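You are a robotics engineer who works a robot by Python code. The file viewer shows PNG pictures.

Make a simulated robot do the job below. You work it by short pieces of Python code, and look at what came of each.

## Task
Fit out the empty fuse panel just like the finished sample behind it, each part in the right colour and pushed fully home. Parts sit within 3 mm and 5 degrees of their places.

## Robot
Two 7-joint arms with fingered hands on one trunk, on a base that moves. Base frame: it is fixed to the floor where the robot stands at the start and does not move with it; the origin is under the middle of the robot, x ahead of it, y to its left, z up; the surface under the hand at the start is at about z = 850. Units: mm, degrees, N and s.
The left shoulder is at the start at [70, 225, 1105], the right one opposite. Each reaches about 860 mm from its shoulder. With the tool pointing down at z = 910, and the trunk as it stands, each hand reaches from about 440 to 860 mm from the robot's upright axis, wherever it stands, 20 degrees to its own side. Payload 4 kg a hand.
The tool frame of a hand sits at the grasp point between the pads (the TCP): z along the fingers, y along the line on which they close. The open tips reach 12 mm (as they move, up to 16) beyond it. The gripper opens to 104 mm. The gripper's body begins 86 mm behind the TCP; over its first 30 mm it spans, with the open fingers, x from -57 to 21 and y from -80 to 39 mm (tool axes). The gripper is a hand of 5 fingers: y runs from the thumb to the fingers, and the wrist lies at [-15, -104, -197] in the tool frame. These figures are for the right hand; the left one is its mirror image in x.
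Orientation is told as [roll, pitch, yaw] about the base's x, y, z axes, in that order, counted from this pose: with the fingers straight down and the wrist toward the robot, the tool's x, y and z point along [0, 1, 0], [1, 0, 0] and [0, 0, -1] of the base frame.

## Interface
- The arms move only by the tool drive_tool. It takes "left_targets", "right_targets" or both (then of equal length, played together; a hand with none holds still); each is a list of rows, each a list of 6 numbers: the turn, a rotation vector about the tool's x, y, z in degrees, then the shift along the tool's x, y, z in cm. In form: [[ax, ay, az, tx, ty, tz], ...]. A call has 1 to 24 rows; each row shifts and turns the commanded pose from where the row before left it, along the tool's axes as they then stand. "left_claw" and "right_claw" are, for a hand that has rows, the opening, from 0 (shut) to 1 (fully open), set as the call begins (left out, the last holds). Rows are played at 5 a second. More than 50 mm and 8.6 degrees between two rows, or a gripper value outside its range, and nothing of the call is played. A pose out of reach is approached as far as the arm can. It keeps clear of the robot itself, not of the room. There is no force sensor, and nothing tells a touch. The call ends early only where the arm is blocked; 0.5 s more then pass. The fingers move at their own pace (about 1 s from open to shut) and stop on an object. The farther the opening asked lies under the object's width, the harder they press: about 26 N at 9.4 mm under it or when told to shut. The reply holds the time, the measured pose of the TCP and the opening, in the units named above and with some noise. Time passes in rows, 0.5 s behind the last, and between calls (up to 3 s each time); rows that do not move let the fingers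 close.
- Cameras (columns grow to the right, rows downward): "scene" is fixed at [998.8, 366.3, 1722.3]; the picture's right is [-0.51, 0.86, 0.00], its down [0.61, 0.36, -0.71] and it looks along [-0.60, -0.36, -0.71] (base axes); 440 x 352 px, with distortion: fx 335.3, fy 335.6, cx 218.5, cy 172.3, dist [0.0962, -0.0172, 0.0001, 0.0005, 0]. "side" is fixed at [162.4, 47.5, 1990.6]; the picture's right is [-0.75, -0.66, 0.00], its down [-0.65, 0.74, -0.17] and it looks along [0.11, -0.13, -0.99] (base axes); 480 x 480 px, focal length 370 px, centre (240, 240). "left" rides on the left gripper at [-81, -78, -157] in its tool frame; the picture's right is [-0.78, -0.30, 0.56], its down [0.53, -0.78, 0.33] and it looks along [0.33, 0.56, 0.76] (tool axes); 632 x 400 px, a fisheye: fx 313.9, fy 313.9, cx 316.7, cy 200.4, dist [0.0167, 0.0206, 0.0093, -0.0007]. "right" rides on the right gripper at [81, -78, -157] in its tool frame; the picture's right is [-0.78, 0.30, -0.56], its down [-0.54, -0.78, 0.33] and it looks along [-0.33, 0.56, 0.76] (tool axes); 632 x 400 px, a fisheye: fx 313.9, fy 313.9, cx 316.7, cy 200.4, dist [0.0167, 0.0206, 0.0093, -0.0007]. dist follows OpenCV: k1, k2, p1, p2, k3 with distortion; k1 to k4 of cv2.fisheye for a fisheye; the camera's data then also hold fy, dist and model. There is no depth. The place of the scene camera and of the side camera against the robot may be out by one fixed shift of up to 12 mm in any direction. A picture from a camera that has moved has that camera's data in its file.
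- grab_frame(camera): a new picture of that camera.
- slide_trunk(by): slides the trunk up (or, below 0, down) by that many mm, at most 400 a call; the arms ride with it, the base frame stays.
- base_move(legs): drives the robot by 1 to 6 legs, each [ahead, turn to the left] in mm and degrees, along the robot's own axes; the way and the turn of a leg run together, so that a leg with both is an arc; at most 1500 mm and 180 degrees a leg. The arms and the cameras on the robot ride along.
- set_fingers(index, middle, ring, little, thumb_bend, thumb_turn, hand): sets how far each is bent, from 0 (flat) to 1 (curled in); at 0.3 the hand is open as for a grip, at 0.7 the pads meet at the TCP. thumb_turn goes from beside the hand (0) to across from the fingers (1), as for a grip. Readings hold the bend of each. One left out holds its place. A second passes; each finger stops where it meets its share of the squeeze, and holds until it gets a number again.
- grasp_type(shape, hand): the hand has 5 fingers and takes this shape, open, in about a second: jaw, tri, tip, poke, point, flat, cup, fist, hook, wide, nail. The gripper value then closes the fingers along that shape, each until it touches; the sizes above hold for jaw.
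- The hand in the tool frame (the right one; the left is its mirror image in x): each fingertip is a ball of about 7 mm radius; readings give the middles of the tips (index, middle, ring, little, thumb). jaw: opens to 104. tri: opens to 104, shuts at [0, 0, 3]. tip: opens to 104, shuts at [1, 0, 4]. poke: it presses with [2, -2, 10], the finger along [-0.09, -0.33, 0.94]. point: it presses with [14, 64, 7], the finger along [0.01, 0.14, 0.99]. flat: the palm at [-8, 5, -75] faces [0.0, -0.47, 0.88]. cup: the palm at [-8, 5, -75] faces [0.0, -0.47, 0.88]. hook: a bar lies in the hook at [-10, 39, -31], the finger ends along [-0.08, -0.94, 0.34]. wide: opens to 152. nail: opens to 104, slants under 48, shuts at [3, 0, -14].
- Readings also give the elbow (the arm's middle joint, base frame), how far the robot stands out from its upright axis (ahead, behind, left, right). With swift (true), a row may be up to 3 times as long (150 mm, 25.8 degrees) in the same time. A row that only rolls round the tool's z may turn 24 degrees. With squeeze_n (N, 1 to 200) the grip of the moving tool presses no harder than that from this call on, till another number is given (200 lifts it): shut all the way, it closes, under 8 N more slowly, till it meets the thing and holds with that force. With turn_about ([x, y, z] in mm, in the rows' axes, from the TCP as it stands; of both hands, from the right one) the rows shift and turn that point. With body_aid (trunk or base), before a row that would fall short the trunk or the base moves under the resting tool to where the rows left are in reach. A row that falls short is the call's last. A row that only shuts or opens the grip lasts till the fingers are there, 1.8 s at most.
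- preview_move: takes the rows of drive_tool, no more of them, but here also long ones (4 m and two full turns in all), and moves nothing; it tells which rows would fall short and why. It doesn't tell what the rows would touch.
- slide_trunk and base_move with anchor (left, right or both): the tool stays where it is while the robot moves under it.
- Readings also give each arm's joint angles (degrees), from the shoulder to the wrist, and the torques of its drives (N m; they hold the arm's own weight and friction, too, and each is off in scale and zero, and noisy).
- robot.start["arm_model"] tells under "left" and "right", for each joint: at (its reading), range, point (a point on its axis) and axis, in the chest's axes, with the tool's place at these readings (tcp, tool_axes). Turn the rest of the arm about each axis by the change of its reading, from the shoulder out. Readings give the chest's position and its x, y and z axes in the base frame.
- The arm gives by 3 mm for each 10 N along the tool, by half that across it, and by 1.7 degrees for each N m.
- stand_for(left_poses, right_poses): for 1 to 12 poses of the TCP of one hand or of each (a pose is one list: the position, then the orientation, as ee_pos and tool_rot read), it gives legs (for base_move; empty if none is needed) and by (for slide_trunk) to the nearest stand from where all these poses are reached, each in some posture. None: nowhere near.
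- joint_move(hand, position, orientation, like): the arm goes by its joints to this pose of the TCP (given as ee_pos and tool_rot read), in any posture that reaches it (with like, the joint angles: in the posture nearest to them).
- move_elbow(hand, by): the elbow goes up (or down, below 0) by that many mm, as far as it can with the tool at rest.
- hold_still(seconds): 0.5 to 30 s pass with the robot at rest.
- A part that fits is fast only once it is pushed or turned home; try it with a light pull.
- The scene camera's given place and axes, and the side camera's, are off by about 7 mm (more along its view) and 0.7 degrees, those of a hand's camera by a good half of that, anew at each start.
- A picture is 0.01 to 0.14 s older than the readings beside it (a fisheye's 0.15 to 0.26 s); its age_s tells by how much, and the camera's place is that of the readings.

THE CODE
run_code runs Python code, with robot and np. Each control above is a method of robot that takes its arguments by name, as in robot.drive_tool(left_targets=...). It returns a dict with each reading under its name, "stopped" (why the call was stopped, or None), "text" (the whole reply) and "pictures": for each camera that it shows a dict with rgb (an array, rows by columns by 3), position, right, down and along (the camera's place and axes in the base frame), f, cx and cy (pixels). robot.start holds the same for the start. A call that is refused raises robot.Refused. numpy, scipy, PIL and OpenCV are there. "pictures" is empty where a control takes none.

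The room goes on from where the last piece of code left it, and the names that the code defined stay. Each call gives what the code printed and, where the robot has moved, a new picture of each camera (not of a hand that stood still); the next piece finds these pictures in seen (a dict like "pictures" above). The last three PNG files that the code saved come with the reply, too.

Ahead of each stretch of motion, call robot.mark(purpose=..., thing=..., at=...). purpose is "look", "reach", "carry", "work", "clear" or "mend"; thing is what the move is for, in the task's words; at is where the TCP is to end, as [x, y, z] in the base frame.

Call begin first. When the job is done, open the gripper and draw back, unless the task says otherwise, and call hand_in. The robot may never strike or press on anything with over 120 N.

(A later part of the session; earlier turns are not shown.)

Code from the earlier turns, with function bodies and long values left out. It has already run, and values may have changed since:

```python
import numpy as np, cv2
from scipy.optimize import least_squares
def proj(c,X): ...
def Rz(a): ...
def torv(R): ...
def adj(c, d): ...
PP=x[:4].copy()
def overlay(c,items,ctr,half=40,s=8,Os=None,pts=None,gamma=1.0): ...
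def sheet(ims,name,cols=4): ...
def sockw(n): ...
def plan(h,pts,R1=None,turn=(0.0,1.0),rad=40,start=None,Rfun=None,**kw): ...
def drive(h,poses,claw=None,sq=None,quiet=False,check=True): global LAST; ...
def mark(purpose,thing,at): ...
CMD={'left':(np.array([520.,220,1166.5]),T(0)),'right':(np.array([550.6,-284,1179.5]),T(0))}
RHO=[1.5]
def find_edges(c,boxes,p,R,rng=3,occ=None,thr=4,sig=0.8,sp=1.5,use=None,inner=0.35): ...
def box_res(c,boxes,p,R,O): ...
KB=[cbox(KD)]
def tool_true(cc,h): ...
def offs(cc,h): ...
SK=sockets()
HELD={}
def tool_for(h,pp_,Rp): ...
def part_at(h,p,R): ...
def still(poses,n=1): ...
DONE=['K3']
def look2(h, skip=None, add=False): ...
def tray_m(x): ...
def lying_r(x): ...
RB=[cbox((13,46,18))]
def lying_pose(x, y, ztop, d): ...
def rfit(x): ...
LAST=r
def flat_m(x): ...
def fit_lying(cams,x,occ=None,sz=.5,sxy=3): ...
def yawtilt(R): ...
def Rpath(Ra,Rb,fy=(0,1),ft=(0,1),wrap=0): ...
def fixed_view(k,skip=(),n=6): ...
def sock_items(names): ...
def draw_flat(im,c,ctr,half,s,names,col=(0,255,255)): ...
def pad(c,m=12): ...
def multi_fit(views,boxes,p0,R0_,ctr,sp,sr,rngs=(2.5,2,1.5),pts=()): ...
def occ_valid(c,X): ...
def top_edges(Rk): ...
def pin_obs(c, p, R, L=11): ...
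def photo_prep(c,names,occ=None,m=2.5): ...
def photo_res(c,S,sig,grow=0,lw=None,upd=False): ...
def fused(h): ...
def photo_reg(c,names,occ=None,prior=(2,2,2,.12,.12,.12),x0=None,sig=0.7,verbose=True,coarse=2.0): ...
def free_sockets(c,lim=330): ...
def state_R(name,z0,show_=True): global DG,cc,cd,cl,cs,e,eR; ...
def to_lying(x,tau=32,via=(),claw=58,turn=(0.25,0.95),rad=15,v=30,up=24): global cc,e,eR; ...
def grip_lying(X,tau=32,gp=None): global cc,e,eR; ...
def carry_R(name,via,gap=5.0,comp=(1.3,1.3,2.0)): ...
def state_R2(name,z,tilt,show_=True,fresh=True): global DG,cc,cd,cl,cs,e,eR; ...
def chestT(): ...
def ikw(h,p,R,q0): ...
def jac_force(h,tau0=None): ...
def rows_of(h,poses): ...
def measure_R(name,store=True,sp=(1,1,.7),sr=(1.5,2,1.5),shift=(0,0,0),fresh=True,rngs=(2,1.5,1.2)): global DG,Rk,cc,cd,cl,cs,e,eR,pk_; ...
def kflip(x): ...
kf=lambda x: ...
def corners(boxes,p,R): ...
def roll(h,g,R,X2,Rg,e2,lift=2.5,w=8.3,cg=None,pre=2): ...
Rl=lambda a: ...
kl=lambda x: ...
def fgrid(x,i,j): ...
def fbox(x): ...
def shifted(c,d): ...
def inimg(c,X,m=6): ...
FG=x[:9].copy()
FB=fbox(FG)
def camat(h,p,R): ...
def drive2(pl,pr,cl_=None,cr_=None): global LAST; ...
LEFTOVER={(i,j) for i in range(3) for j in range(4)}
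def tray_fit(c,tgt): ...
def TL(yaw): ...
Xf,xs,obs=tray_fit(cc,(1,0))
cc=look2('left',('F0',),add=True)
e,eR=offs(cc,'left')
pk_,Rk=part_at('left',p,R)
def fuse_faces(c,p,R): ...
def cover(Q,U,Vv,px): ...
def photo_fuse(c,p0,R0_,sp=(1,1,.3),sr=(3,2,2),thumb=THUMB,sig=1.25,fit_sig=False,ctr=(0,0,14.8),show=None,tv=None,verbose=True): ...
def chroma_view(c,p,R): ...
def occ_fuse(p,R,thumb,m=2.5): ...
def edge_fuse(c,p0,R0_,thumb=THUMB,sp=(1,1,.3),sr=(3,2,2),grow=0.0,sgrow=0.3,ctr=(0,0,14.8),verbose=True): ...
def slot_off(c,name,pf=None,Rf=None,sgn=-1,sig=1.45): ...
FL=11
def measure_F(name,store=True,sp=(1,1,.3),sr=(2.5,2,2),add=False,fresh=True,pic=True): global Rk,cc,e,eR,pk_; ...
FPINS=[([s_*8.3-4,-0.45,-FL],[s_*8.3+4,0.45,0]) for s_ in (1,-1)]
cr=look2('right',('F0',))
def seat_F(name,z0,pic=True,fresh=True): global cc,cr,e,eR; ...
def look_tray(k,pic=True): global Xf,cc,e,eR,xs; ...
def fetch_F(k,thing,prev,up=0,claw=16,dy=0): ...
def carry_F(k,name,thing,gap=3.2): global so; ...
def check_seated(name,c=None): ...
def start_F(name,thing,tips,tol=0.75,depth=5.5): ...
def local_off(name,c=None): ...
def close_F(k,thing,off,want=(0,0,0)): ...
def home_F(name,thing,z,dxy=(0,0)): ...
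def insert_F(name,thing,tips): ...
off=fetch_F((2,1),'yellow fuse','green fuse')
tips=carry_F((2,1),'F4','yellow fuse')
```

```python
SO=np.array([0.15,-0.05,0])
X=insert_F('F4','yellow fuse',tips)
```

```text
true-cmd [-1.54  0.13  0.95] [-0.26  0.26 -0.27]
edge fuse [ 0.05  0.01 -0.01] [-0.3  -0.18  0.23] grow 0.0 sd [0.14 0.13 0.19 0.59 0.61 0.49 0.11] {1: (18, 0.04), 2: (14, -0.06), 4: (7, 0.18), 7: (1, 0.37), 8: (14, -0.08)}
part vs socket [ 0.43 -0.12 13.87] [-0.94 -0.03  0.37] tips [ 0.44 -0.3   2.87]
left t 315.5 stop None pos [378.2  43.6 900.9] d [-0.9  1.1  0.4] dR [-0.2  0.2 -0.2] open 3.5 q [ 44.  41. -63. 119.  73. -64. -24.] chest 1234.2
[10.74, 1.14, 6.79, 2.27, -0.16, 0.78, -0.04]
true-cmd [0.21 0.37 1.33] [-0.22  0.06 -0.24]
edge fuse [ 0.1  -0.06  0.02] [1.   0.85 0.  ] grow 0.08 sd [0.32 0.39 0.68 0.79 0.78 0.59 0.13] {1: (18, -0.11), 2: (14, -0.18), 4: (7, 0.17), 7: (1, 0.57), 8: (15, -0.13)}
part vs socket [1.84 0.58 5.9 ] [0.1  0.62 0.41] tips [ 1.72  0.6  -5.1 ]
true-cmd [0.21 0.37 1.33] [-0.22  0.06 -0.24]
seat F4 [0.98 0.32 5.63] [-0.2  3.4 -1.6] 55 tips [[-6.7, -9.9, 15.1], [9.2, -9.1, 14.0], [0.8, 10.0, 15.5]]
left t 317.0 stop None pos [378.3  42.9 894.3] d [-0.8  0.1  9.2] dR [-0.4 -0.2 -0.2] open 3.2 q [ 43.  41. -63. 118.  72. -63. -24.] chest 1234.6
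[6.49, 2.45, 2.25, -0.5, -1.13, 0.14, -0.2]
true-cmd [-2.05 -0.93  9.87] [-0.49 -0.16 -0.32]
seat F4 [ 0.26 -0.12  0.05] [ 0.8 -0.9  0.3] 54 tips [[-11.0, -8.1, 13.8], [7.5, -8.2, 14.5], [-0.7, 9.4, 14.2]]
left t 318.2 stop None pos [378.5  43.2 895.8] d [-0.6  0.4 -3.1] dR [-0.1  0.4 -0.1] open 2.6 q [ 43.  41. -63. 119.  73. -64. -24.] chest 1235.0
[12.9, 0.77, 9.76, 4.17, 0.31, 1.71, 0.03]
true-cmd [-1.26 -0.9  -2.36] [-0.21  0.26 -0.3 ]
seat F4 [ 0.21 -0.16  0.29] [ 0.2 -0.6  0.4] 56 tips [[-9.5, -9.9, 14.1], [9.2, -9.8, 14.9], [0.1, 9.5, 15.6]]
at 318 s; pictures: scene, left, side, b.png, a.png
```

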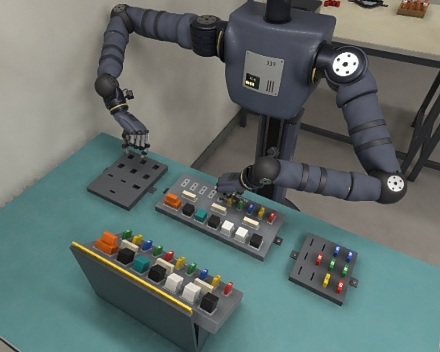

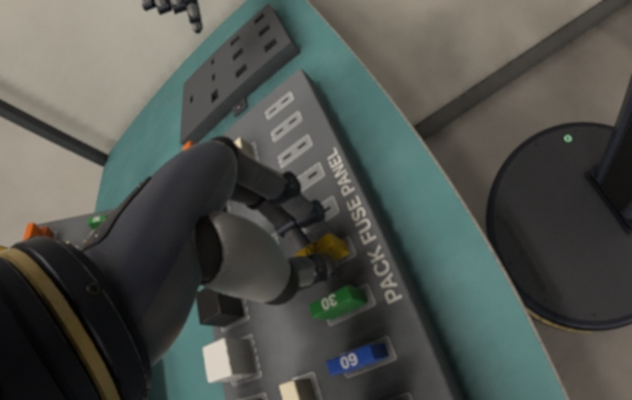

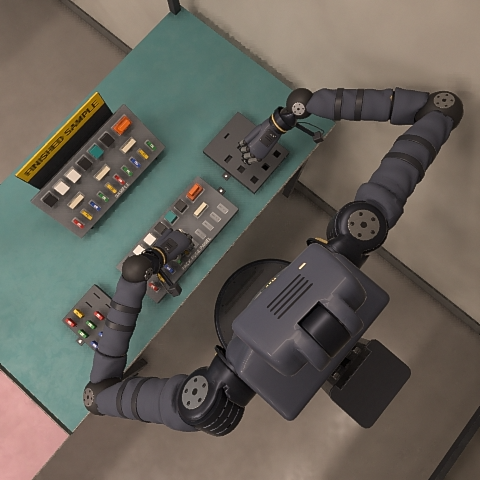

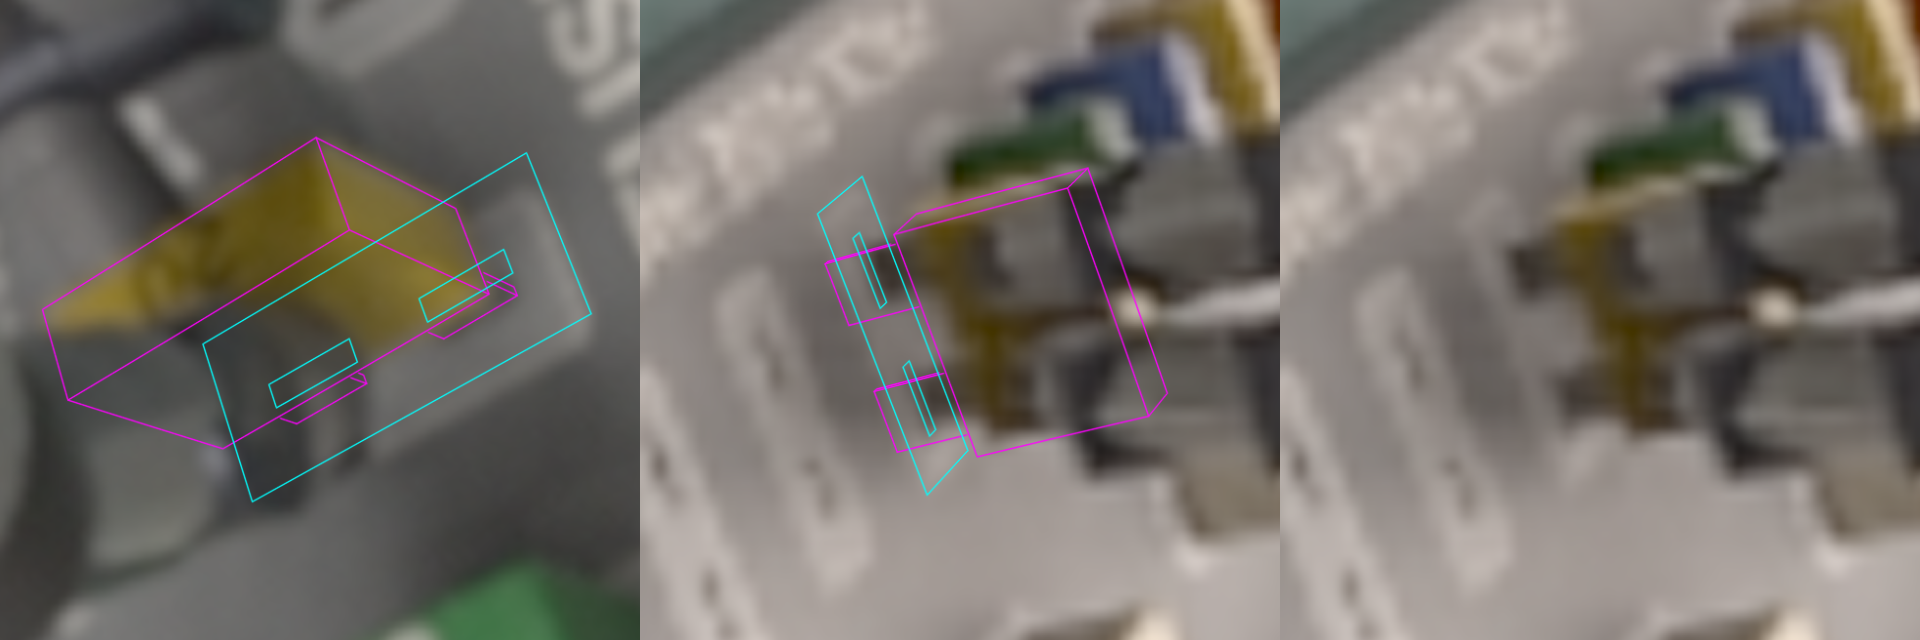

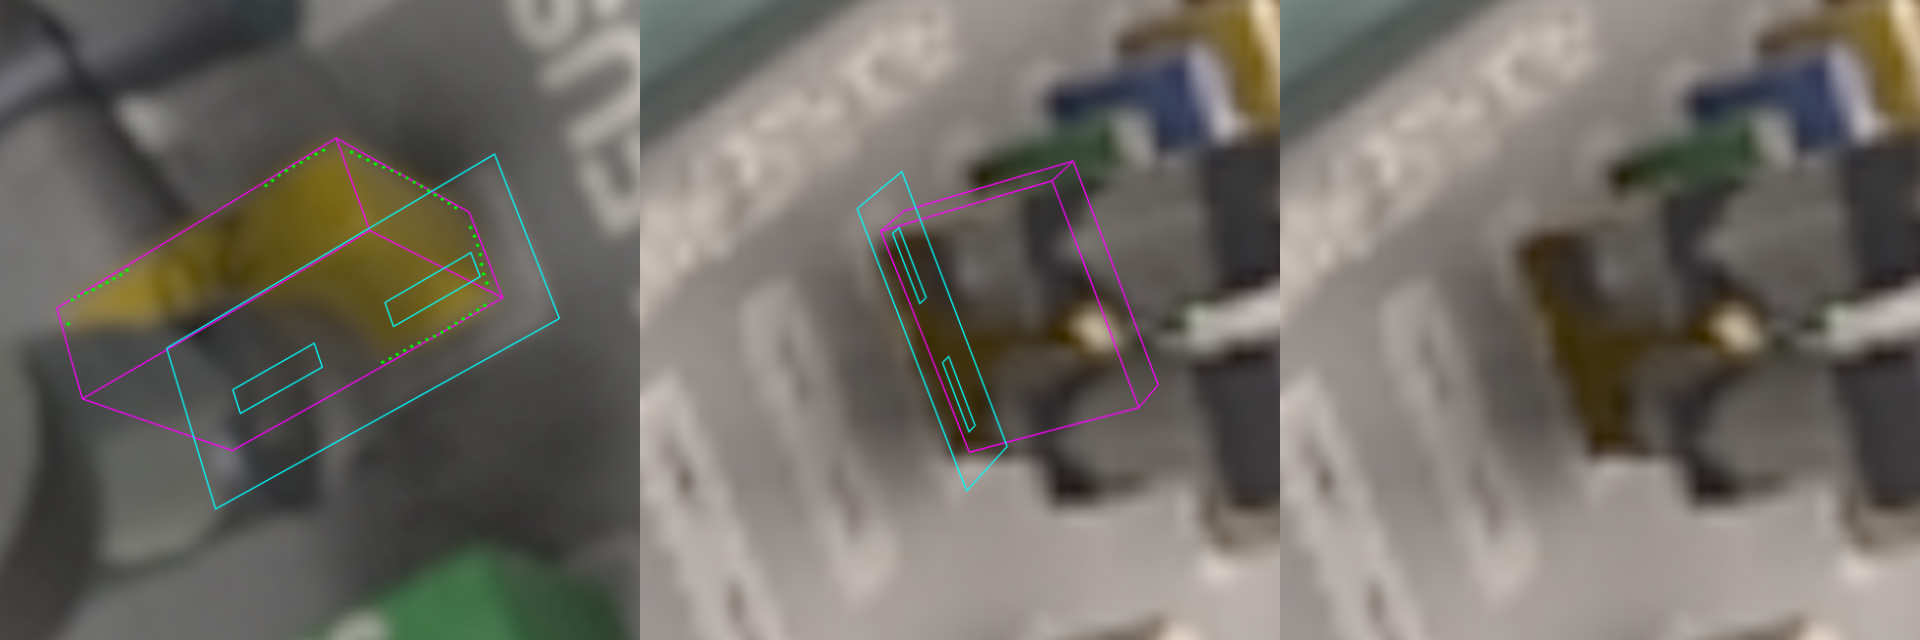

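```python
DONE.append('F4'); print(SK['F5'],SK['R1'])
HANDL2=[(-10,232),(80,232),(130,187),(200,137),(237,132),(292,162),(308,190),(326,203),(334,218),(338,236),(338,262),(341,278),(336,298),(313,303),(281,319),(230,303),(203,294),(158,367),(153,410),(-10,410)]
HANDR=[(300,190),(345,145),(385,125),(440,135),(640,200),(640,410),(470,410),(430,330),(350,352),(265,335),(262,280),(315,275),(322,235),(300,230)]
def hull_of(c,boxes,p,R): return cv2.convexHull(proj(c,corners(boxes,p,R)).astype(np.float32))[:,0]
def mk_occ(polys,m):
    polys=[np.array(q,np.float32) for q in polys]
    def f(c,X):
        uv=proj(c,X); H,W=c['rgb'].shape[:2]
        return np.array([u<7 or v<7 or u>W-8 or v>H-8 or any(cv2.pointPolygonTest(q,(float(u),float(v)),True)>-m for q in polys) for u,v in uv])
    return f
PADF=[([-18.2,-8.2,-0.01],[18.2,8.2,0])]
def seated_model(n): return (FB if n[0]=='F' else RB if n[0]=='R' else KB),sockw(n),Rz(PP[3])
def reg2(c0,h,cur=None,held=None,prior=(1,1,1,.12,.12,.12),lim=330,extra=(),verbose=True,show=None):
    handp=[HANDL2 if h=='left' else HANDR]+list(extra)
    if held is not None: handp.append(hull_of(c0,FB,*held))
    dist=lambda n:np.linalg.norm(sockw(n)-c0['position'])
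    def vis(n):
        uv=proj(c0,sockw(n)); return 5<uv[0]<627 and 5<uv[1]<395 and dist(n)<lim and (sockw(n)-c0['position'])@np.asarray(c0['along'])>0
    sol=[n for n in DONE if n[0] in 'FR' and vis(n)]; pads=[n for n in SK if n[0]=='F' and n not in DONE and vis(n)]
    hulls={n:hull_of(c0,*seated_model(n)) for n in DONE if n[0] in 'FRK' and vis(n)}
    imgs={n:(chroma_view(c0,*seated_model(n)[1:])['rgb'] if n[0]=='F' and not mk_occ(handp,0)(c0,np.array([sockw(n)+[-10,0,21.8]]))[0] else None) for n in sol}
    sol=[n for n in sol if n[0]=='R' or imgs[n] is not None]
    x=np.zeros(9+2*len(sol)); sg=np.r_[prior,.3,.3,.4,[.15]*(2*len(sol))]
    def mod(y,n):
        if n in pads: return PADF,sockw(n),Rz(PP[3])
        b,p,R=seated_model(n); i=9+2*sol.index(n); return b,p+[y[i],y[i+1],0],R
    rho=lambda n:0.005 if n in pads else 0.7 if n[0]=='F' else 0.9
    for rng in (4,2.5,1.8):
        c=adj(c0,x[:6]); obs=[]
        for n in sol+pads:
            others=[q for k,q in hulls.items() if k!=n and (n in pads or n[0]=='F' or dist(k)<dist(n)+30)]
            oc=mk_occ(handp+others,2.5); RHO[0]=rho(n); cn=c
            if n[0]=='F' and n in sol:
                cn=dict(c); cn['rgb']=imgs[n]; of=occ_fuse(*mod(x,n)[1:],None); oc=(lambda a,b:lambda c_,X:a(c_,X)|b(c_,X))(oc,of)
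            O=find_edges(cn,*mod(x,n),rng=rng,occ=oc,thr=2.0,inner=0.0,sp=1.6,sig=0.7)
            if len(O)>5: obs.append((n,O))
        def res_(y):
            c=adj(c0,y[:6]); out=[]
            for n,O in obs:
                RHO[0]=rho(n); out.append(box_res(c,*mod(y,n),O)+y[6+(2 if n in pads else 0 if n[0]=='F' else 1)]*O[:,6])
            return out
        def ff(y):
            r=np.concatenate(res_(y))/0.3; return np.r_[np.sign(r)*np.sqrt(2*np.log1p(r*r/2))*0.4,y/sg]
        s=least_squares(ff,x); x=s.x
    c=adj(c0,x[:6]); RHO[0]=0.7
    if verbose: print('reg2',np.round(x[:9],2),' '.join(f'{n}:{len(O)}/{np.median(abs(r_)):.2f}' for (n,O),r_ in zip(obs,res_(x))))
    if show is not None: show.append(np.vstack([O for n,O in obs]))
    RHO[0]=0.7; return c
cf=fused('left'); sh=[]
c2=reg2(cf,'left',held=(sockw('F4'),Rz(PP[3])),show=sh); e2=offs(c2,'left')
print(np.round(c2['position']-cc['position'],2))
local_off('F3',c2); local_off('F2',c2); slot_off(c2,'F7'); slot_off(c2,'F8')
ctr=sockw('F4')+[0,0,0]
sheet([draw_flat(overlay(c2,[seated_model(n) for n in DONE if n[0] in 'FR'],ctr,150,3,sh[0],gamma=.6),c2,ctr,150,3,[f'F{k}' for k in range(4,10)])],'a.png')
```

```text
(0, -17.5, 18.0, np.float64(8.166247150257783)) (np.float64(48.15579631290748), np.float64(0.09554905693063631), np.float64(10.075254698843056), np.float64(26.755988554635767))
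reg2 [-0.08 -0.66 -0.41  0.1  -0.01  0.04 -0.13  0.    0.07] F2:65/0.21 F3:52/0.10 F5:15/0.06 F6:29/0.07 F7:37/0.06 F8:28/0.20 F9:25/0.05
true-cmd [-1.41 -0.8  -2.26] [-0.24  0.26 -0.3 ]
[-0.15  0.17  0.06]
local F3 [ 0.02 -0.04 -0.  ] [0.2 0.2 0.4] 102
local F2 [-0.05  0.1  -0.  ] [-0.  -0.3  0.2] 104
slot F7 [ 0.08 -0.36  4.58] amp -169 rms 3.0 102
slot F8 [ 0.24 -0.48  4.68] amp -196 rms 3.1 79
at 318 s; pictures: a.png
```

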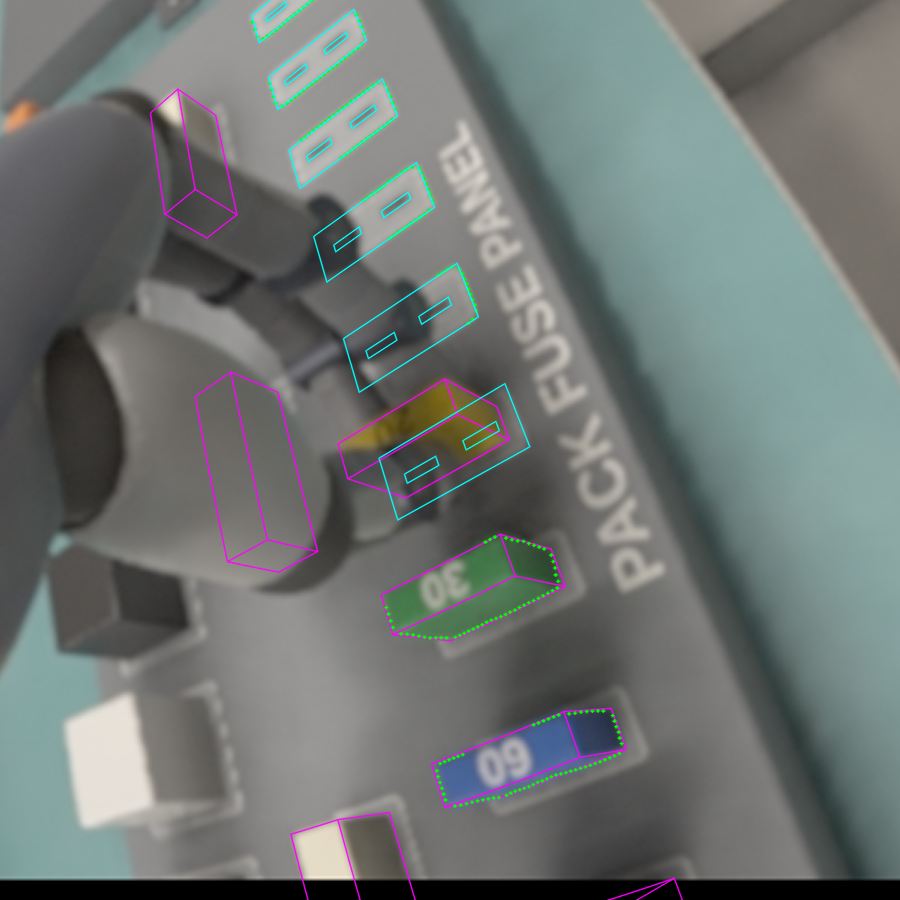

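```python
def lookP(name,held=None):
    cf=fused('left')
    if held is None:
        p,R=tool_true(cf,'left'); held=part_at('left',p,R)
    return reg2(cf,'left',held=held)
def measure_F(name,store=True,sp=(1,1,.3),sr=(2.5,2,2),add=False,fresh=True,pic=True):
    global cc,e,eR,pk_,Rk
    if fresh: cc=lookP(name)
    e,eR=offs(cc,'left'); p,R=tool_true(cc,'left'); p0,R0_=part_at('left',p,R)
    pk_,Rk,O,cv_=edge_fuse(cc,p0,R0_,sp=sp,sr=sr,grow=0.05,sgrow=0.15,verbose=False)
    if store: HELD['left']=(R.T@(pk_-p),R.T@Rk)
    tips=pk_+Rk@[0,0,-FL]-sockw(name)
    print('part vs socket',np.round(pk_-sockw(name),2),np.round(torv(Rk@Rz(PP[3]).T),2),'tips',np.round(tips,2),len(O))
    if pic:
        it=[(FB+FPINS,pk_,Rk)]; ctr=pk_+[0,0,2]
        sheet([draw_flat(overlay(cc,it,ctr,40,8,O,gamma=.6),cc,ctr,40,8,[name]),overlay(cc,[],ctr,40,8,gamma=.6)],'a.png')
    return tips
def seat_F(name,z0,pic=True,fresh=True):
    global cc,e,eR,cr
    if fresh: cc=lookP(name,(sockw(name)+[0,0,z0],Rz(PP[3]))); cr=look2('right',(name,))
    e,eR=offs(cc,'left')
    p1,R1,O,cv_=edge_fuse(cc,sockw(name)+[0,0,z0],Rz(PP[3]),sp=(.25,.2,3),sr=(2,1.5,1.5),grow=0.05,sgrow=0.15,ctr=(0,0,0),verbose=False)
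    p,R=tool_true(cc,'left')
    print('seat',name,np.round(p1-sockw(name),2),np.round(torv(R1@Rz(PP[3]).T),1),len(O),'tips',[np.round(p+R@np.array(LAST['left_fingertips'][i])-p1,1).tolist() for i in (0,1,4)])
    if pic:
        it=[(FB,p1,R1)]; ctr=p1+[0,0,4]; k=np.linalg.norm(ctr-cr['position']); hf=int(np.clip(12500/k,20,40)); s_=int(660/2/hf)
        a=draw_flat(overlay(cc,it,ctr,41,8,O,gamma=.6),cc,ctr,41,8,[name]); b=draw_flat(overlay(cr,it,ctr,hf,s_,gamma=.6),cr,ctr,hf,s_,[name]); c_=overlay(cr,[],ctr,hf,s_,gamma=.6)
        sheet([cv2.resize(np.asarray(i),(640,640)) for i in (a,b,c_)],'a.png',3)
    return p1-sockw(name)
def check_seated(name,c=None):
    p1,R1,O,cv_=edge_fuse(cc if c is None else c,sockw(name),Rz(PP[3]),thumb=None,sp=(.25,.2,3),sr=(2,1.5,1.5),grow=0.0,sgrow=0.3,ctr=(0,0,0),verbose=False)
    print('seated',name,np.round(p1-sockw(name),2),np.round(torv(R1@Rz(PP[3]).T),1),len(O))
SO=np.array([0.0,0.0,0]); PCOMP=np.array([-0.6,0.5,0.2])
off=fetch_F((1,1),'red fuse','yellow fuse')
assert abs(off).max()<3
close_F((1,1),'red fuse',off)
tips=carry_F((1,1),'F5','red fuse')
```

```text
14
left t 322.4 stop None pos [436.6 350.5 889.8] d [ 0.1  1.1 -2.2] dR [-0.   0.1 -0. ] open 13.6 q [ 35.  71. -48.  92. 114. -70. -82.] chest 1235.0
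true-cmd [-0.48  0.79 -1.2 ] [ 0.02  0.01 -0.04]
tray shift [-0.29  0.02 -0.48 -0.06] n 7 tgt pts [23]
pinch off [-0.17  0.57 -1.52] tips [[-10.3, -16.6, 12.8], [8.8, -15.4, 14.1], [-0.4, 16.6, 11.5]]
left t 323.7 stop None pos [436.7 350.5 890. ] d [ 0.2  1.1 -2. ] dR [-0.   0.1 -0. ] open 1.3 q [ 35.  71. -48.  92. 114. -70. -82.] chest 1235.0
true-cmd [-0.39  0.79 -1.09] [ 0.02  0.01 -0.04]
tray shift [-0.24  0.1  -0.42 -0.11] n 7 tgt pts [23]
pinch off [-0.13  0.49 -1.47] tips [[-10.4, -8.7, 13.9], [7.0, -8.7, 13.2], [-0.4, 9.9, 13.0]]
edge fuse [ 0.52 -0.08  0.04] [-0.23  0.03  0.63] grow 0.07 sd [0.18 0.18 0.28 0.68 0.64 0.54 0.12] {1: (18, -0.09), 2: (13, -0.12), 4: (7, 0.39), 7: (1, 0.52), 8: (16, -0.12)}
held [ 1.04 -0.63 17.  ]
14
left t 327.1 stop None pos [377.8   7.9 910.1] d [-0.6  1.   1.4] dR [ 0.   0.2 -0.3] open 1.4 q [ 46.  36. -65. 118.  70. -65. -20.] chest 1235.1
reg2 [ 0.11 -0.59 -0.9  -0.07 -0.14 -0.1   0.07  0.12  0.1 ] R1:37/0.35 F3:59/0.21 F4:59/0.17 F5:29/0.12 F6:19/0.19 F7:29/0.05 F8:35/0.23 F9:28/0.04
true-cmd [-1.45  0.36  1.43] [-0.03  0.17 -0.17]
part vs socket [-0.59 -0.5  15.38] [-1.04 -0.21  0.2 ] tips [-0.55 -0.7   4.38] 54
slot F5 [-0.07 -0.15  3.97] amp -76 rms 2.9 171
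at 327 s; pictures: scene, left, side, b.png, a.png
```

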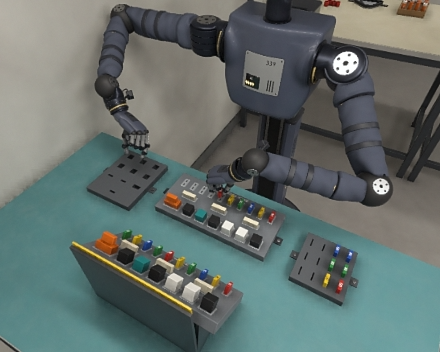

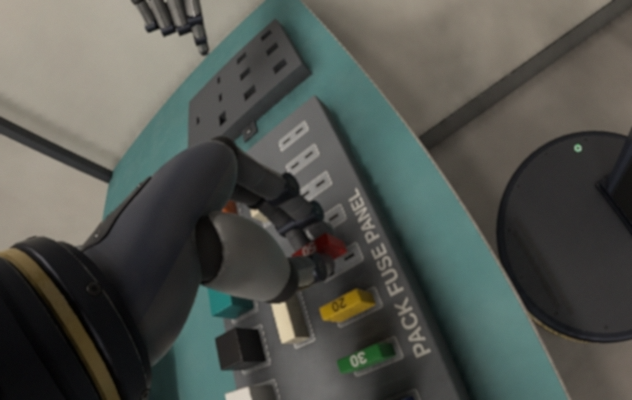

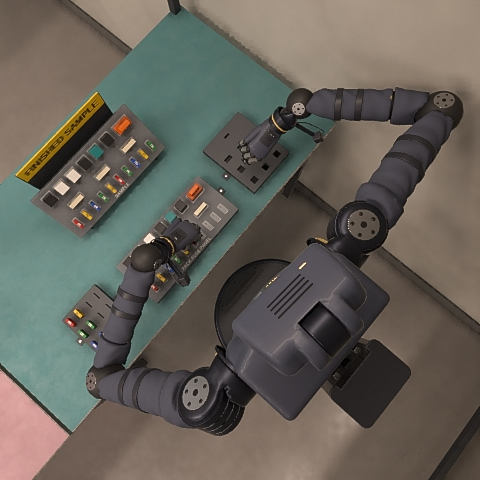

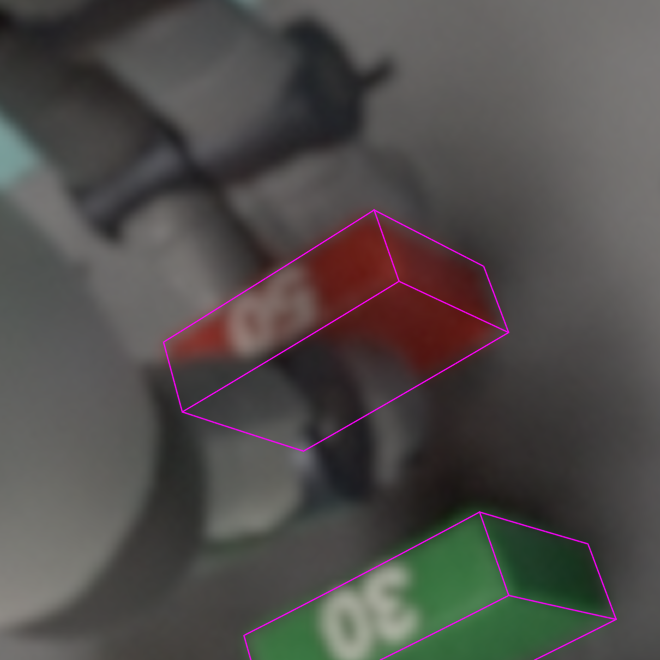

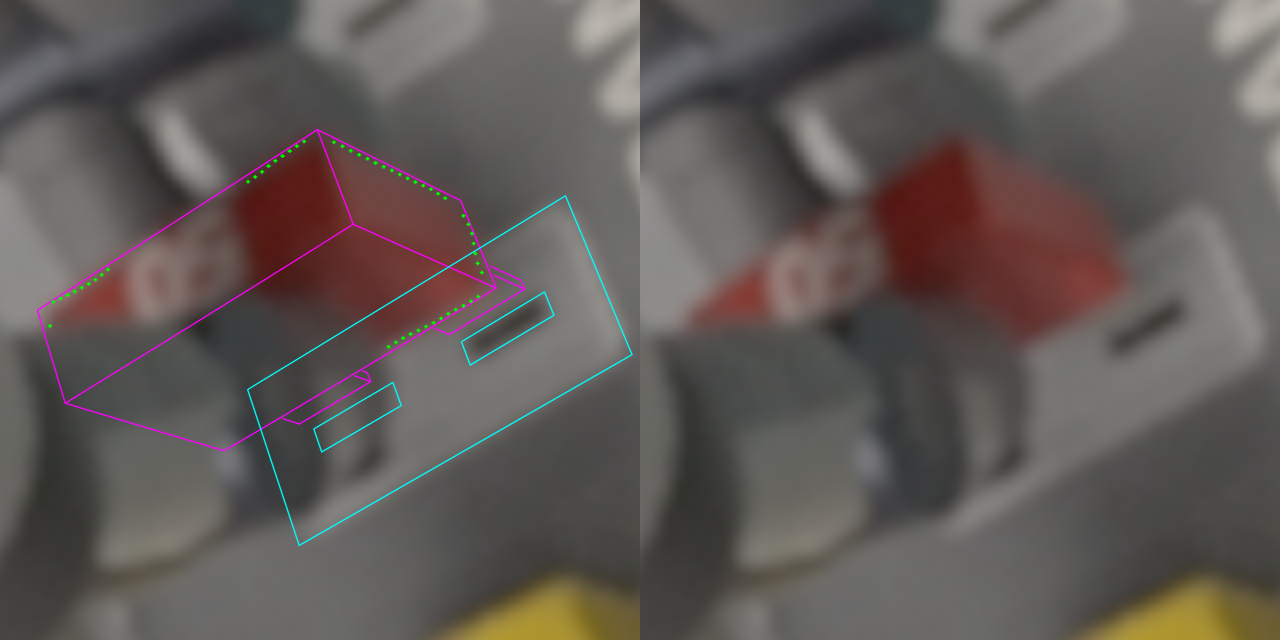

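```python
X=insert_F('F5','red fuse',tips)
```

```text
left t 328.4 stop None pos [379.    7.4 899.1] d [ 0.  -0.2  0.3] dR [-0.1  0.2 -0.2] open 1.4 q [ 45.  36. -65. 117.  70. -64. -21.] chest 1234.2
[10.43, 0.08, 5.97, 2.13, -0.24, 0.8, 0.0]
reg2 [ 0.38 -1.3  -1.57  0.04 -0.02  0.05  0.08 -0.03  0.11] R1:38/0.29 F3:63/0.12 F4:55/0.10 F5:25/0.18 F6:14/0.10 F7:28/0.04 F8:33/0.20 F9:28/0.05
true-cmd [-1.77 -0.38  2.1 ] [-0.12  0.1  -0.34]
part vs socket [ 0.23 -0.45  6.24] [-0.01 -1.4   0.38] tips [ 0.5  -0.45 -4.76] 53
true-cmd [-1.77 -0.38  2.1 ] [-0.12  0.1  -0.34]
seat F5 [-0.08 -0.06  6.87] [ 0.1 -1.3  0.4] 53 tips [[-9.8, -9.9, 13.2], [7.3, -8.8, 12.9], [-1.2, 9.7, 12.4]]
left t 329.7 stop None pos [378.6   7.6 891. ] d [-0.4 -0.3  8.7] dR [-0.4 -0.3 -0.4] open 1.9 q [ 44.  36. -65. 116.  69. -63. -22.] chest 1234.8
[5.08, 2.63, 0.7, -2.46, -1.47, -0.21, -0.28]
reg2 [-0.51 -1.47 -1.05  0.01 -0.04  0.04 -0.06 -0.06  0.09] R1:37/0.30 F3:67/0.20 F5:21/0.15 F6:13/0.13 F7:25/0.05 F8:34/0.25 F9:28/0.04
true-cmd [-1.67 -0.7  10.78] [-0.5  -0.3  -0.51]
seat F5 [0.05 0.   0.41] [ 0.8 -1.   0.1] 55 tips [[-9.4, -8.9, 11.5], [7.4, -8.8, 11.0], [-1.2, 10.2, 11.5]]
left t 330.7 stop None pos [380.    8.6 894.5] d [ 1.   0.7 -2.6] dR [ 0.   0.2 -0.3] open 1.9 q [ 44.  36. -65. 117.  69. -64. -22.] chest 1234.0
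[13.79, -0.63, 9.27, 3.58, -0.16, 1.62, -0.01]
reg2 [ 1.1  -1.23 -0.16 -0.03  0.01 -0.01  0.03 -0.02  0.13] R1:36/0.28 F3:65/0.24 F4:49/0.13 F5:20/0.12 F6:14/0.06 F7:26/0.04 F8:34/0.18 F9:28/0.03
true-cmd [-1.49 -0.11 -2.32] [ 0.03  0.23 -0.41]
seat F5 [0.12 0.05 0.08] [ 0.3 -0.3  0.4] 55 tips [[-9.6, -9.2, 13.7], [8.0, -9.4, 12.8], [-1.1, 10.8, 13.6]]
at 331 s; pictures: scene, left, side, b.png, a.png
```

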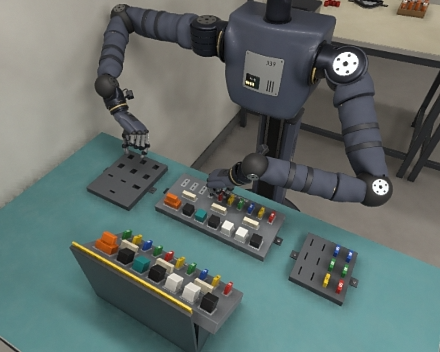

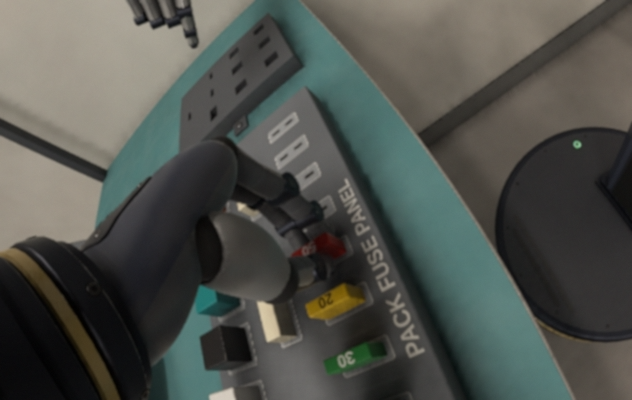

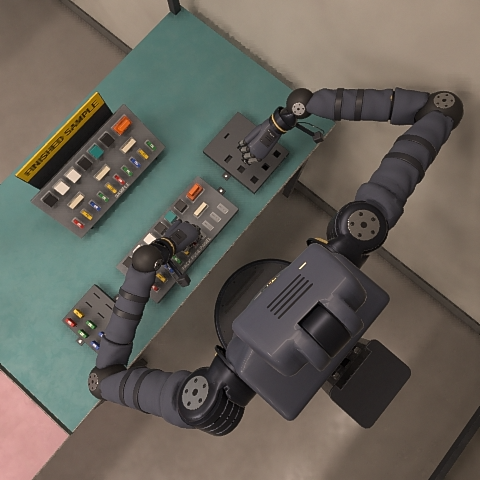

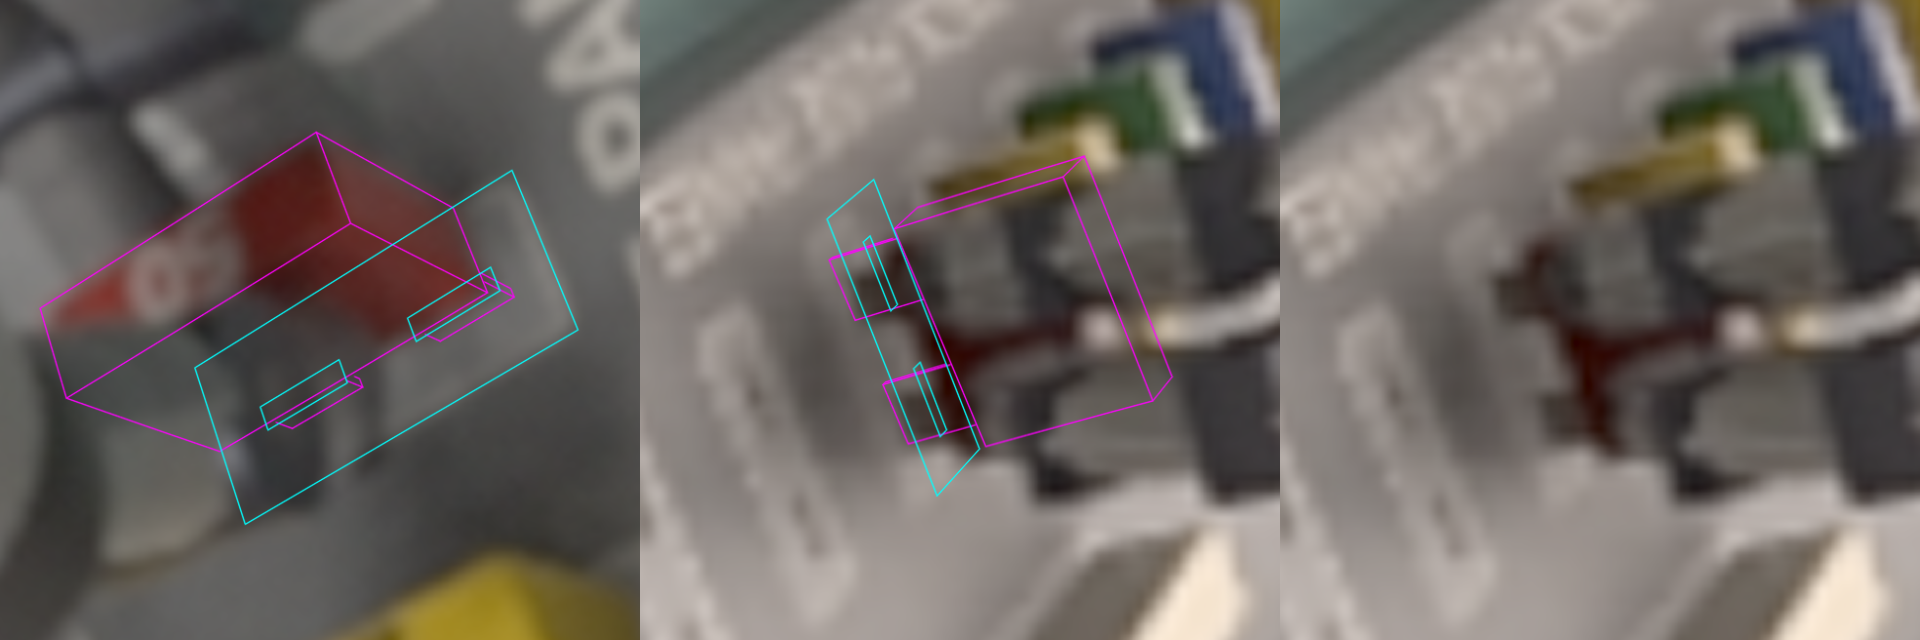

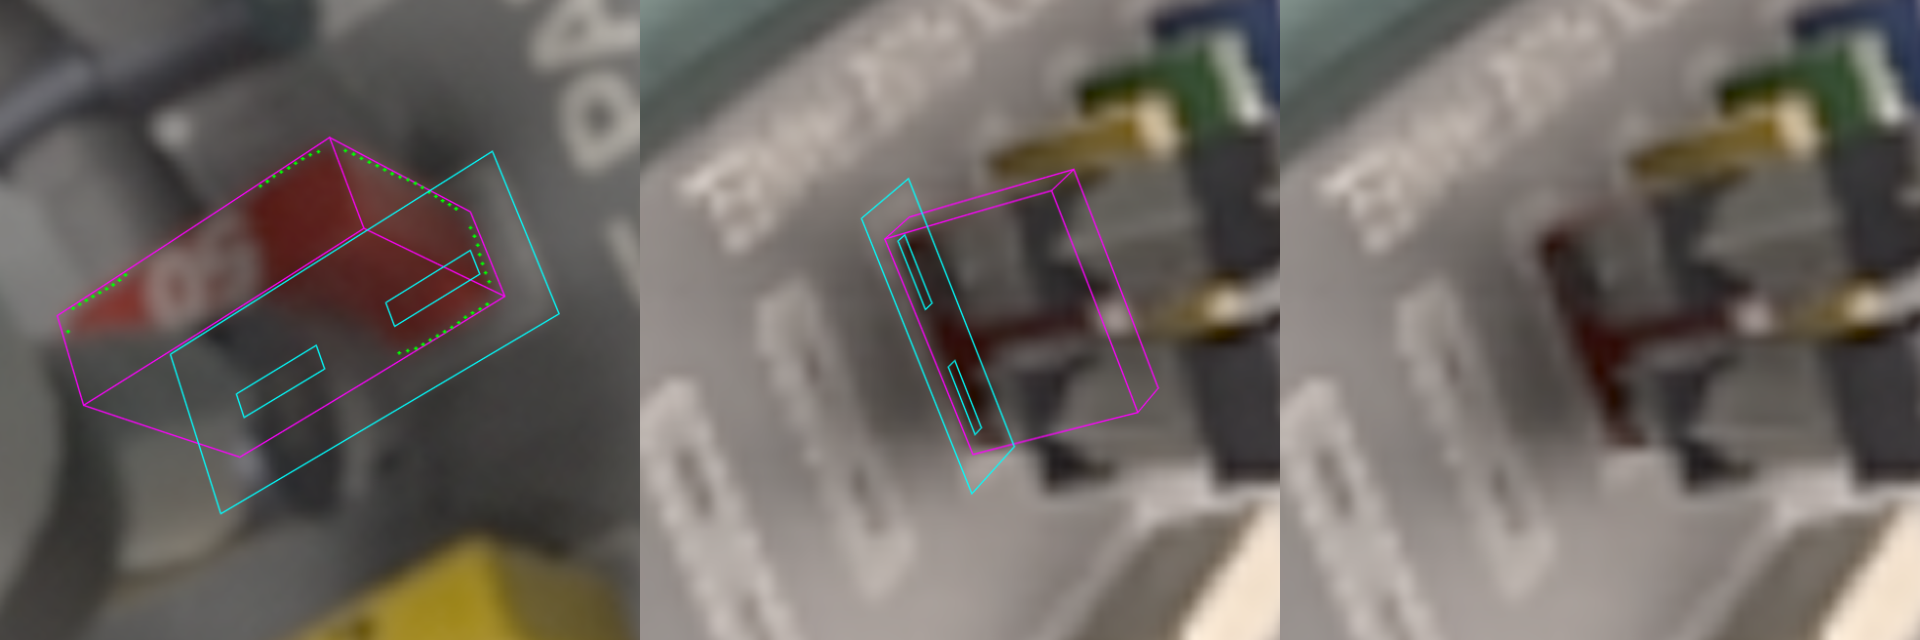

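```python
DONE.append('F5')
def close_F(k,thing,off,want=(0,0,0)):
    d=off-np.array(want)
    if abs(d[0])>1.8 or abs(d[1])>1.0 or abs(d[2])>1.8:
        g=CMD['left'][0]-Rz(FG[3])@d; mark('reach',thing,g); drive('left',still([(g,CMD['left'][1])],1),quiet=True)
    r=drive('left',[CMD['left']]*3,claw=1.5,sq=9)
    look_tray(k); p,R=tool_true(cc,'left')
    p1,R1,O,cv_=edge_fuse(cc,Xf,Rz(FG[3]),sp=(.6,.8,.3),sr=(1.5,1,1.5),grow=0.1,sgrow=0.15)
    HELD['left']=(R.T@(p1-p),R.T@R1); print('held',np.round(HELD['left'][0],2))
    assert r['left_opening']<8 and len(O)>45
def carry_F(k,name,thing,gap=3.0):
    hv,Rh=tool_for('left',sockw(name)+[0,0,FL+gap],Rz(PP[3])); hv=hv-PCOMP; p,R=CMD['left']; mark('carry',thing,hv)
    ps=[(p+[0,0,4],R),(p+[0,0,12],R)]
    ps=ps+plan('left',[[p[0],p[1],946],[hv[0],hv[1],946],hv],Rh,start=ps[-1],rad=(22,20),v=46,v0=14,v1=4,acc=12); print(len(ps))
    r=drive('left',still(ps,2)); LEFTOVER.discard(k); print(r['left_elbow'])
    return measure_F(name,sp=(.8,.8,.3),sr=(1.5,1.5,1.5))
PCOMP=np.array([-1.4,0.1,0.8]); TOFF=np.array([0.1,-0.3,-0.3])
off=fetch_F((1,2),'green fuse','red fuse')
assert abs(off).max()<3
close_F((1,2),'green fuse',off)
tips=carry_F((1,2),'F6','green fuse')
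```

```text
16
left t 335.5 stop None pos [436.8 383.3 891.2] d [ 1.1 -0.  -1.3] dR [0.1 0.  0. ] open 14.1 q [ 36.  72. -48.  88. 116. -73. -88.] chest 1234.3
true-cmd [ 0.68 -0.44 -0.87] [ 0.05 -0.06 -0.05]
tray shift [ 0.58 -0.02 -0.74 -0.05] n 5 tgt pts [27]
pinch off [ 0.18 -0.72 -0.43] tips [[-9.2, -15.9, 14.6], [9.1, -15.5, 15.0], [0.1, 15.1, 14.0]]
left t 336.8 stop None pos [436.6 383.6 891.2] d [ 0.9  0.3 -1.3] dR [0.1 0.  0. ] open 3.2 q [ 36.  73. -48.  88. 116. -73. -88.] chest 1234.3
true-cmd [ 0.55 -0.25 -0.85] [ 0.06 -0.05 -0.06]
tray shift [ 0.29 -0.28 -0.97 -0.07] n 5 tgt pts [24]
pinch off [ 0.37 -0.28 -0.19] tips [[-9.6, -9.8, 14.5], [8.1, -10.6, 14.4], [-0.3, 9.3, 15.1]]
edge fuse [ 0.18 -1.16  0.09] [ 0.1  -0.04  0.79] grow 0.1 sd [0.18 0.18 0.28 0.68 0.66 0.55 0.12] {1: (18, -0.14), 2: (15, -0.12), 4: (7, 0.13), 7: (1, 0.23), 8: (15, -0.16)}
held [ 0.17 -0.46 18.24]
15
left t 340.4 stop None pos [381.  -28.7 908.7] d [ 0.4 -1.5 -0.4] dR [ 0.1 -0.1 -0.2] open 1.7 q [ 48.  30. -68. 115.  67. -65. -16.] chest 1234.1
[293.3, 371.9, 1040.2]
reg2 [ 0.7  -0.66 -0.4  -0.04  0.01  0.07  0.08  0.11  0.03] R1:90/0.31 F4:60/0.18 F5:59/0.12 F6:30/0.28 F7:20/0.04 F8:31/0.15 F9:36/0.07
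true-cmd [-1.2  -1.19 -0.95] [ 0.18 -0.17 -0.24]
part vs socket [-0.02 -1.77 12.21] [-1.11 -0.63  1.07] tips [ 0.1  -1.98  1.21] 55
at 340 s; pictures: scene, left, side, b.png, a.png
```

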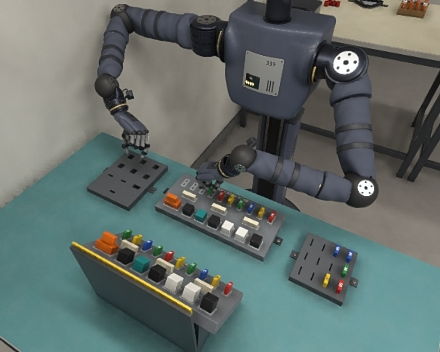

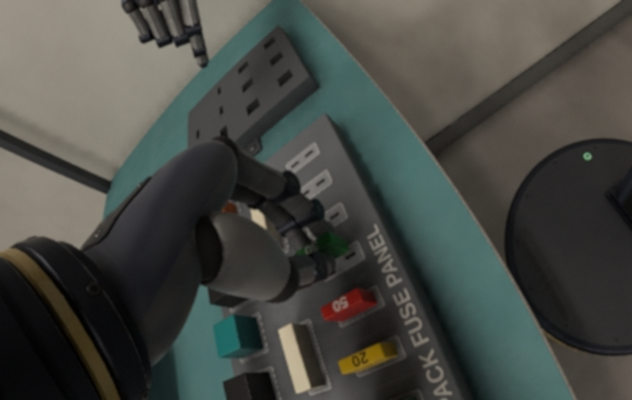

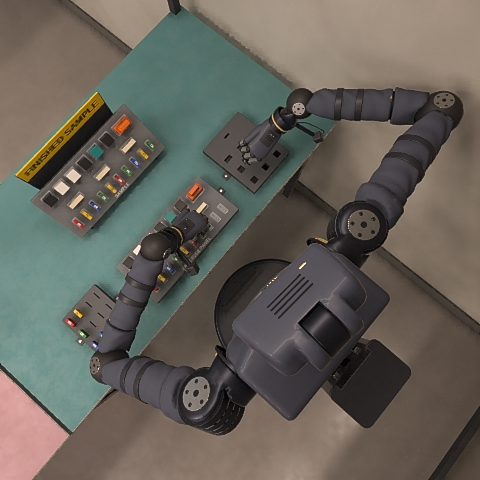

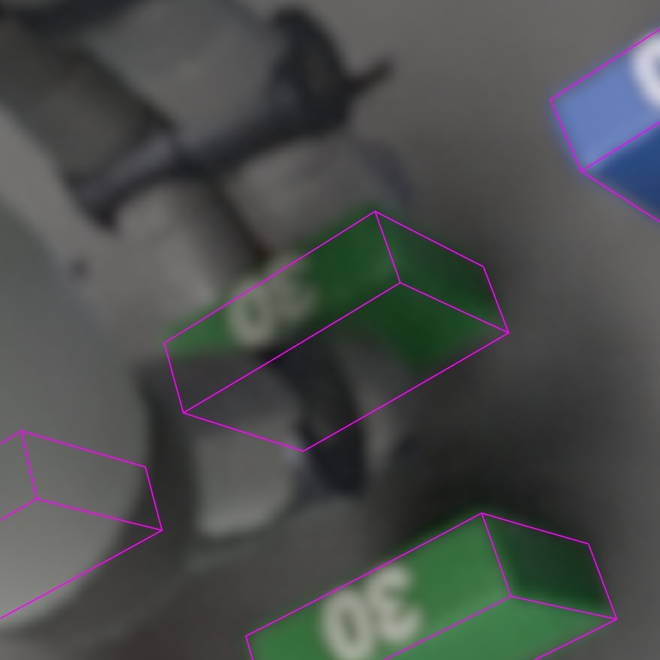

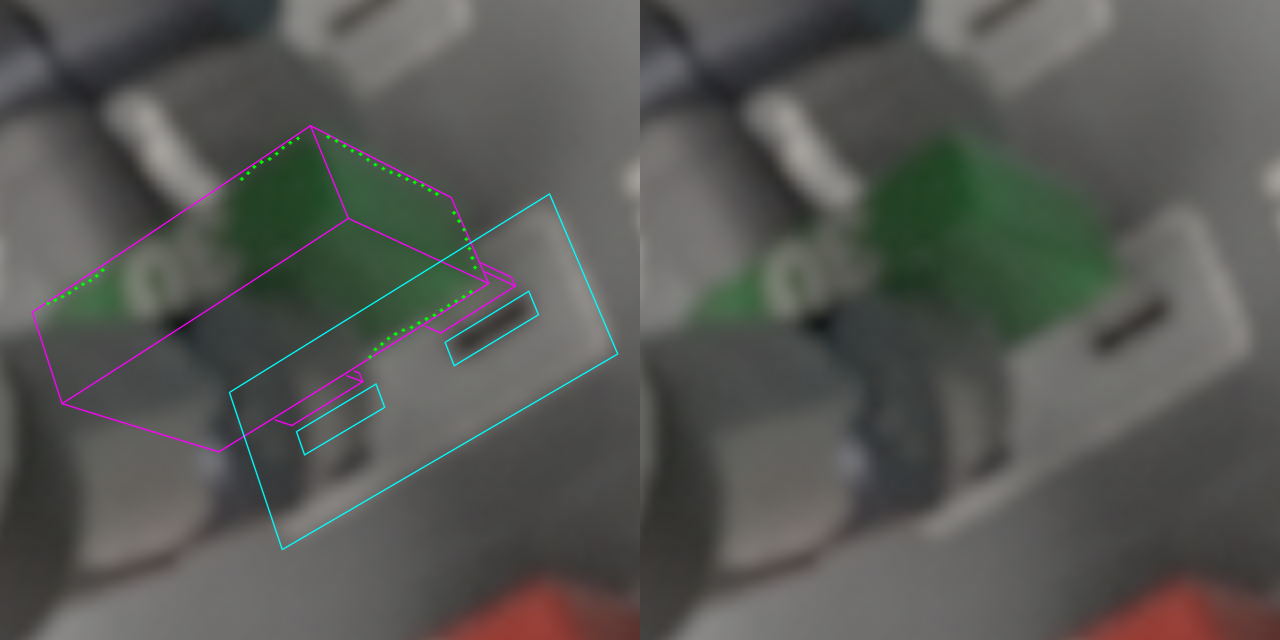

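```python
X=insert_F('F6','green fuse',tips)
```

```text
reg2 [ 0.25 -1.48  0.02  0.01 -0.11 -0.08  0.15  0.12  0.06] R1:95/0.29 F4:60/0.24 F5:54/0.14 F6:28/0.27 F7:20/0.11 F8:30/0.12 F9:35/0.07
true-cmd [-1.27 -1.25 -0.76] [-0.07 -0.18 -0.11]
part vs socket [-0.09 -0.14 12.49] [-0.9  -0.31  0.65] tips [-0.03 -0.32  1.49] 57
left t 342.4 stop None pos [380.1 -25.6 900.7] d [-0.7 -0.3 -1.5] dR [-0.  -0.1 -0.2] open 1.7 q [ 48.  30. -68. 114.  68. -65. -18.] chest 1234.1
[11.49, -0.14, 6.53, 2.21, -0.06, 0.74, -0.04]
reg2 [-0.67 -1.36 -1.83  0.02 -0.09  0.09  0.16  0.22  0.03] R1:97/0.33 F4:61/0.24 F5:53/0.13 F6:26/0.23 F7:17/0.08 F8:29/0.12 F9:34/0.08
true-cmd [-1.41 -1.08  1.65] [-0.04 -0.25 -0.27]
part vs socket [ 0.11 -0.13  7.94] [-2.21 -1.02  0.01] tips [ 0.31 -0.56 -3.05] 55
true-cmd [-1.41 -1.08  1.65] [-0.04 -0.25 -0.27]
seat F6 [-0.   -0.02  7.99] [-1.8 -0.7 -0.1] 55 tips [[-8.8, -9.3, 14.8], [8.0, -8.7, 14.1], [-0.9, 10.9, 13.7]]
left t 343.9 stop None pos [381.4 -26.6 892.9] d [ 0.6 -1.6  8.5] dR [-0.5 -0.6 -0.1] open 3.6 q [ 47.  30. -68. 113.  67. -64. -19.] chest 1233.3
[6.57, 2.76, 1.08, -1.0, -0.77, -1.09, -0.19]
reg2 [ 0.27 -0.91 -1.17 -0.02  0.01  0.14  0.13  0.22  0.05] R1:94/0.23 F4:68/0.18 F5:51/0.15 F6:22/0.15 F7:14/0.08 F8:26/0.09 F9:34/0.06
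true-cmd [-1.42 -2.01  9.38] [-0.51 -0.67 -0.29]
seat F6 [ 0.02 -0.02  0.16] [-1.  -0.3  0.3] 56 tips [[-8.5, -8.6, 12.8], [8.0, -9.3, 12.0], [-1.2, 9.3, 13.6]]
left t 345.2 stop None pos [380.1 -24.3 894.3] d [-0.7  0.7 -3.5] dR [ 0.2  0.1 -0.3] open 4.3 q [ 47.  30. -68. 114.  68. -64. -19.] chest 1233.9
[13.24, 0.45, 8.88, 3.64, -0.02, 0.86, 0.07]
reg2 [-0.47 -1.48 -0.58 -0.01 -0.09  0.05  0.09  0.08  0.07] R1:94/0.28 F4:65/0.23 F5:50/0.14 F6:23/0.19 F7:16/0.10 F8:26/0.12 F9:34/0.04
true-cmd [-1.18 -0.78 -2.06] [ 0.06 -0.08 -0.3 ]
seat F6 [ 0.1   0.01 -0.43] [-1.7 -0.1  0. ] 56 tips [[-9.0, -8.6, 14.6], [8.0, -8.3, 14.8], [-1.1, 10.5, 16.3]]
at 345 s; pictures: scene, left, side, b.png, a.png
```

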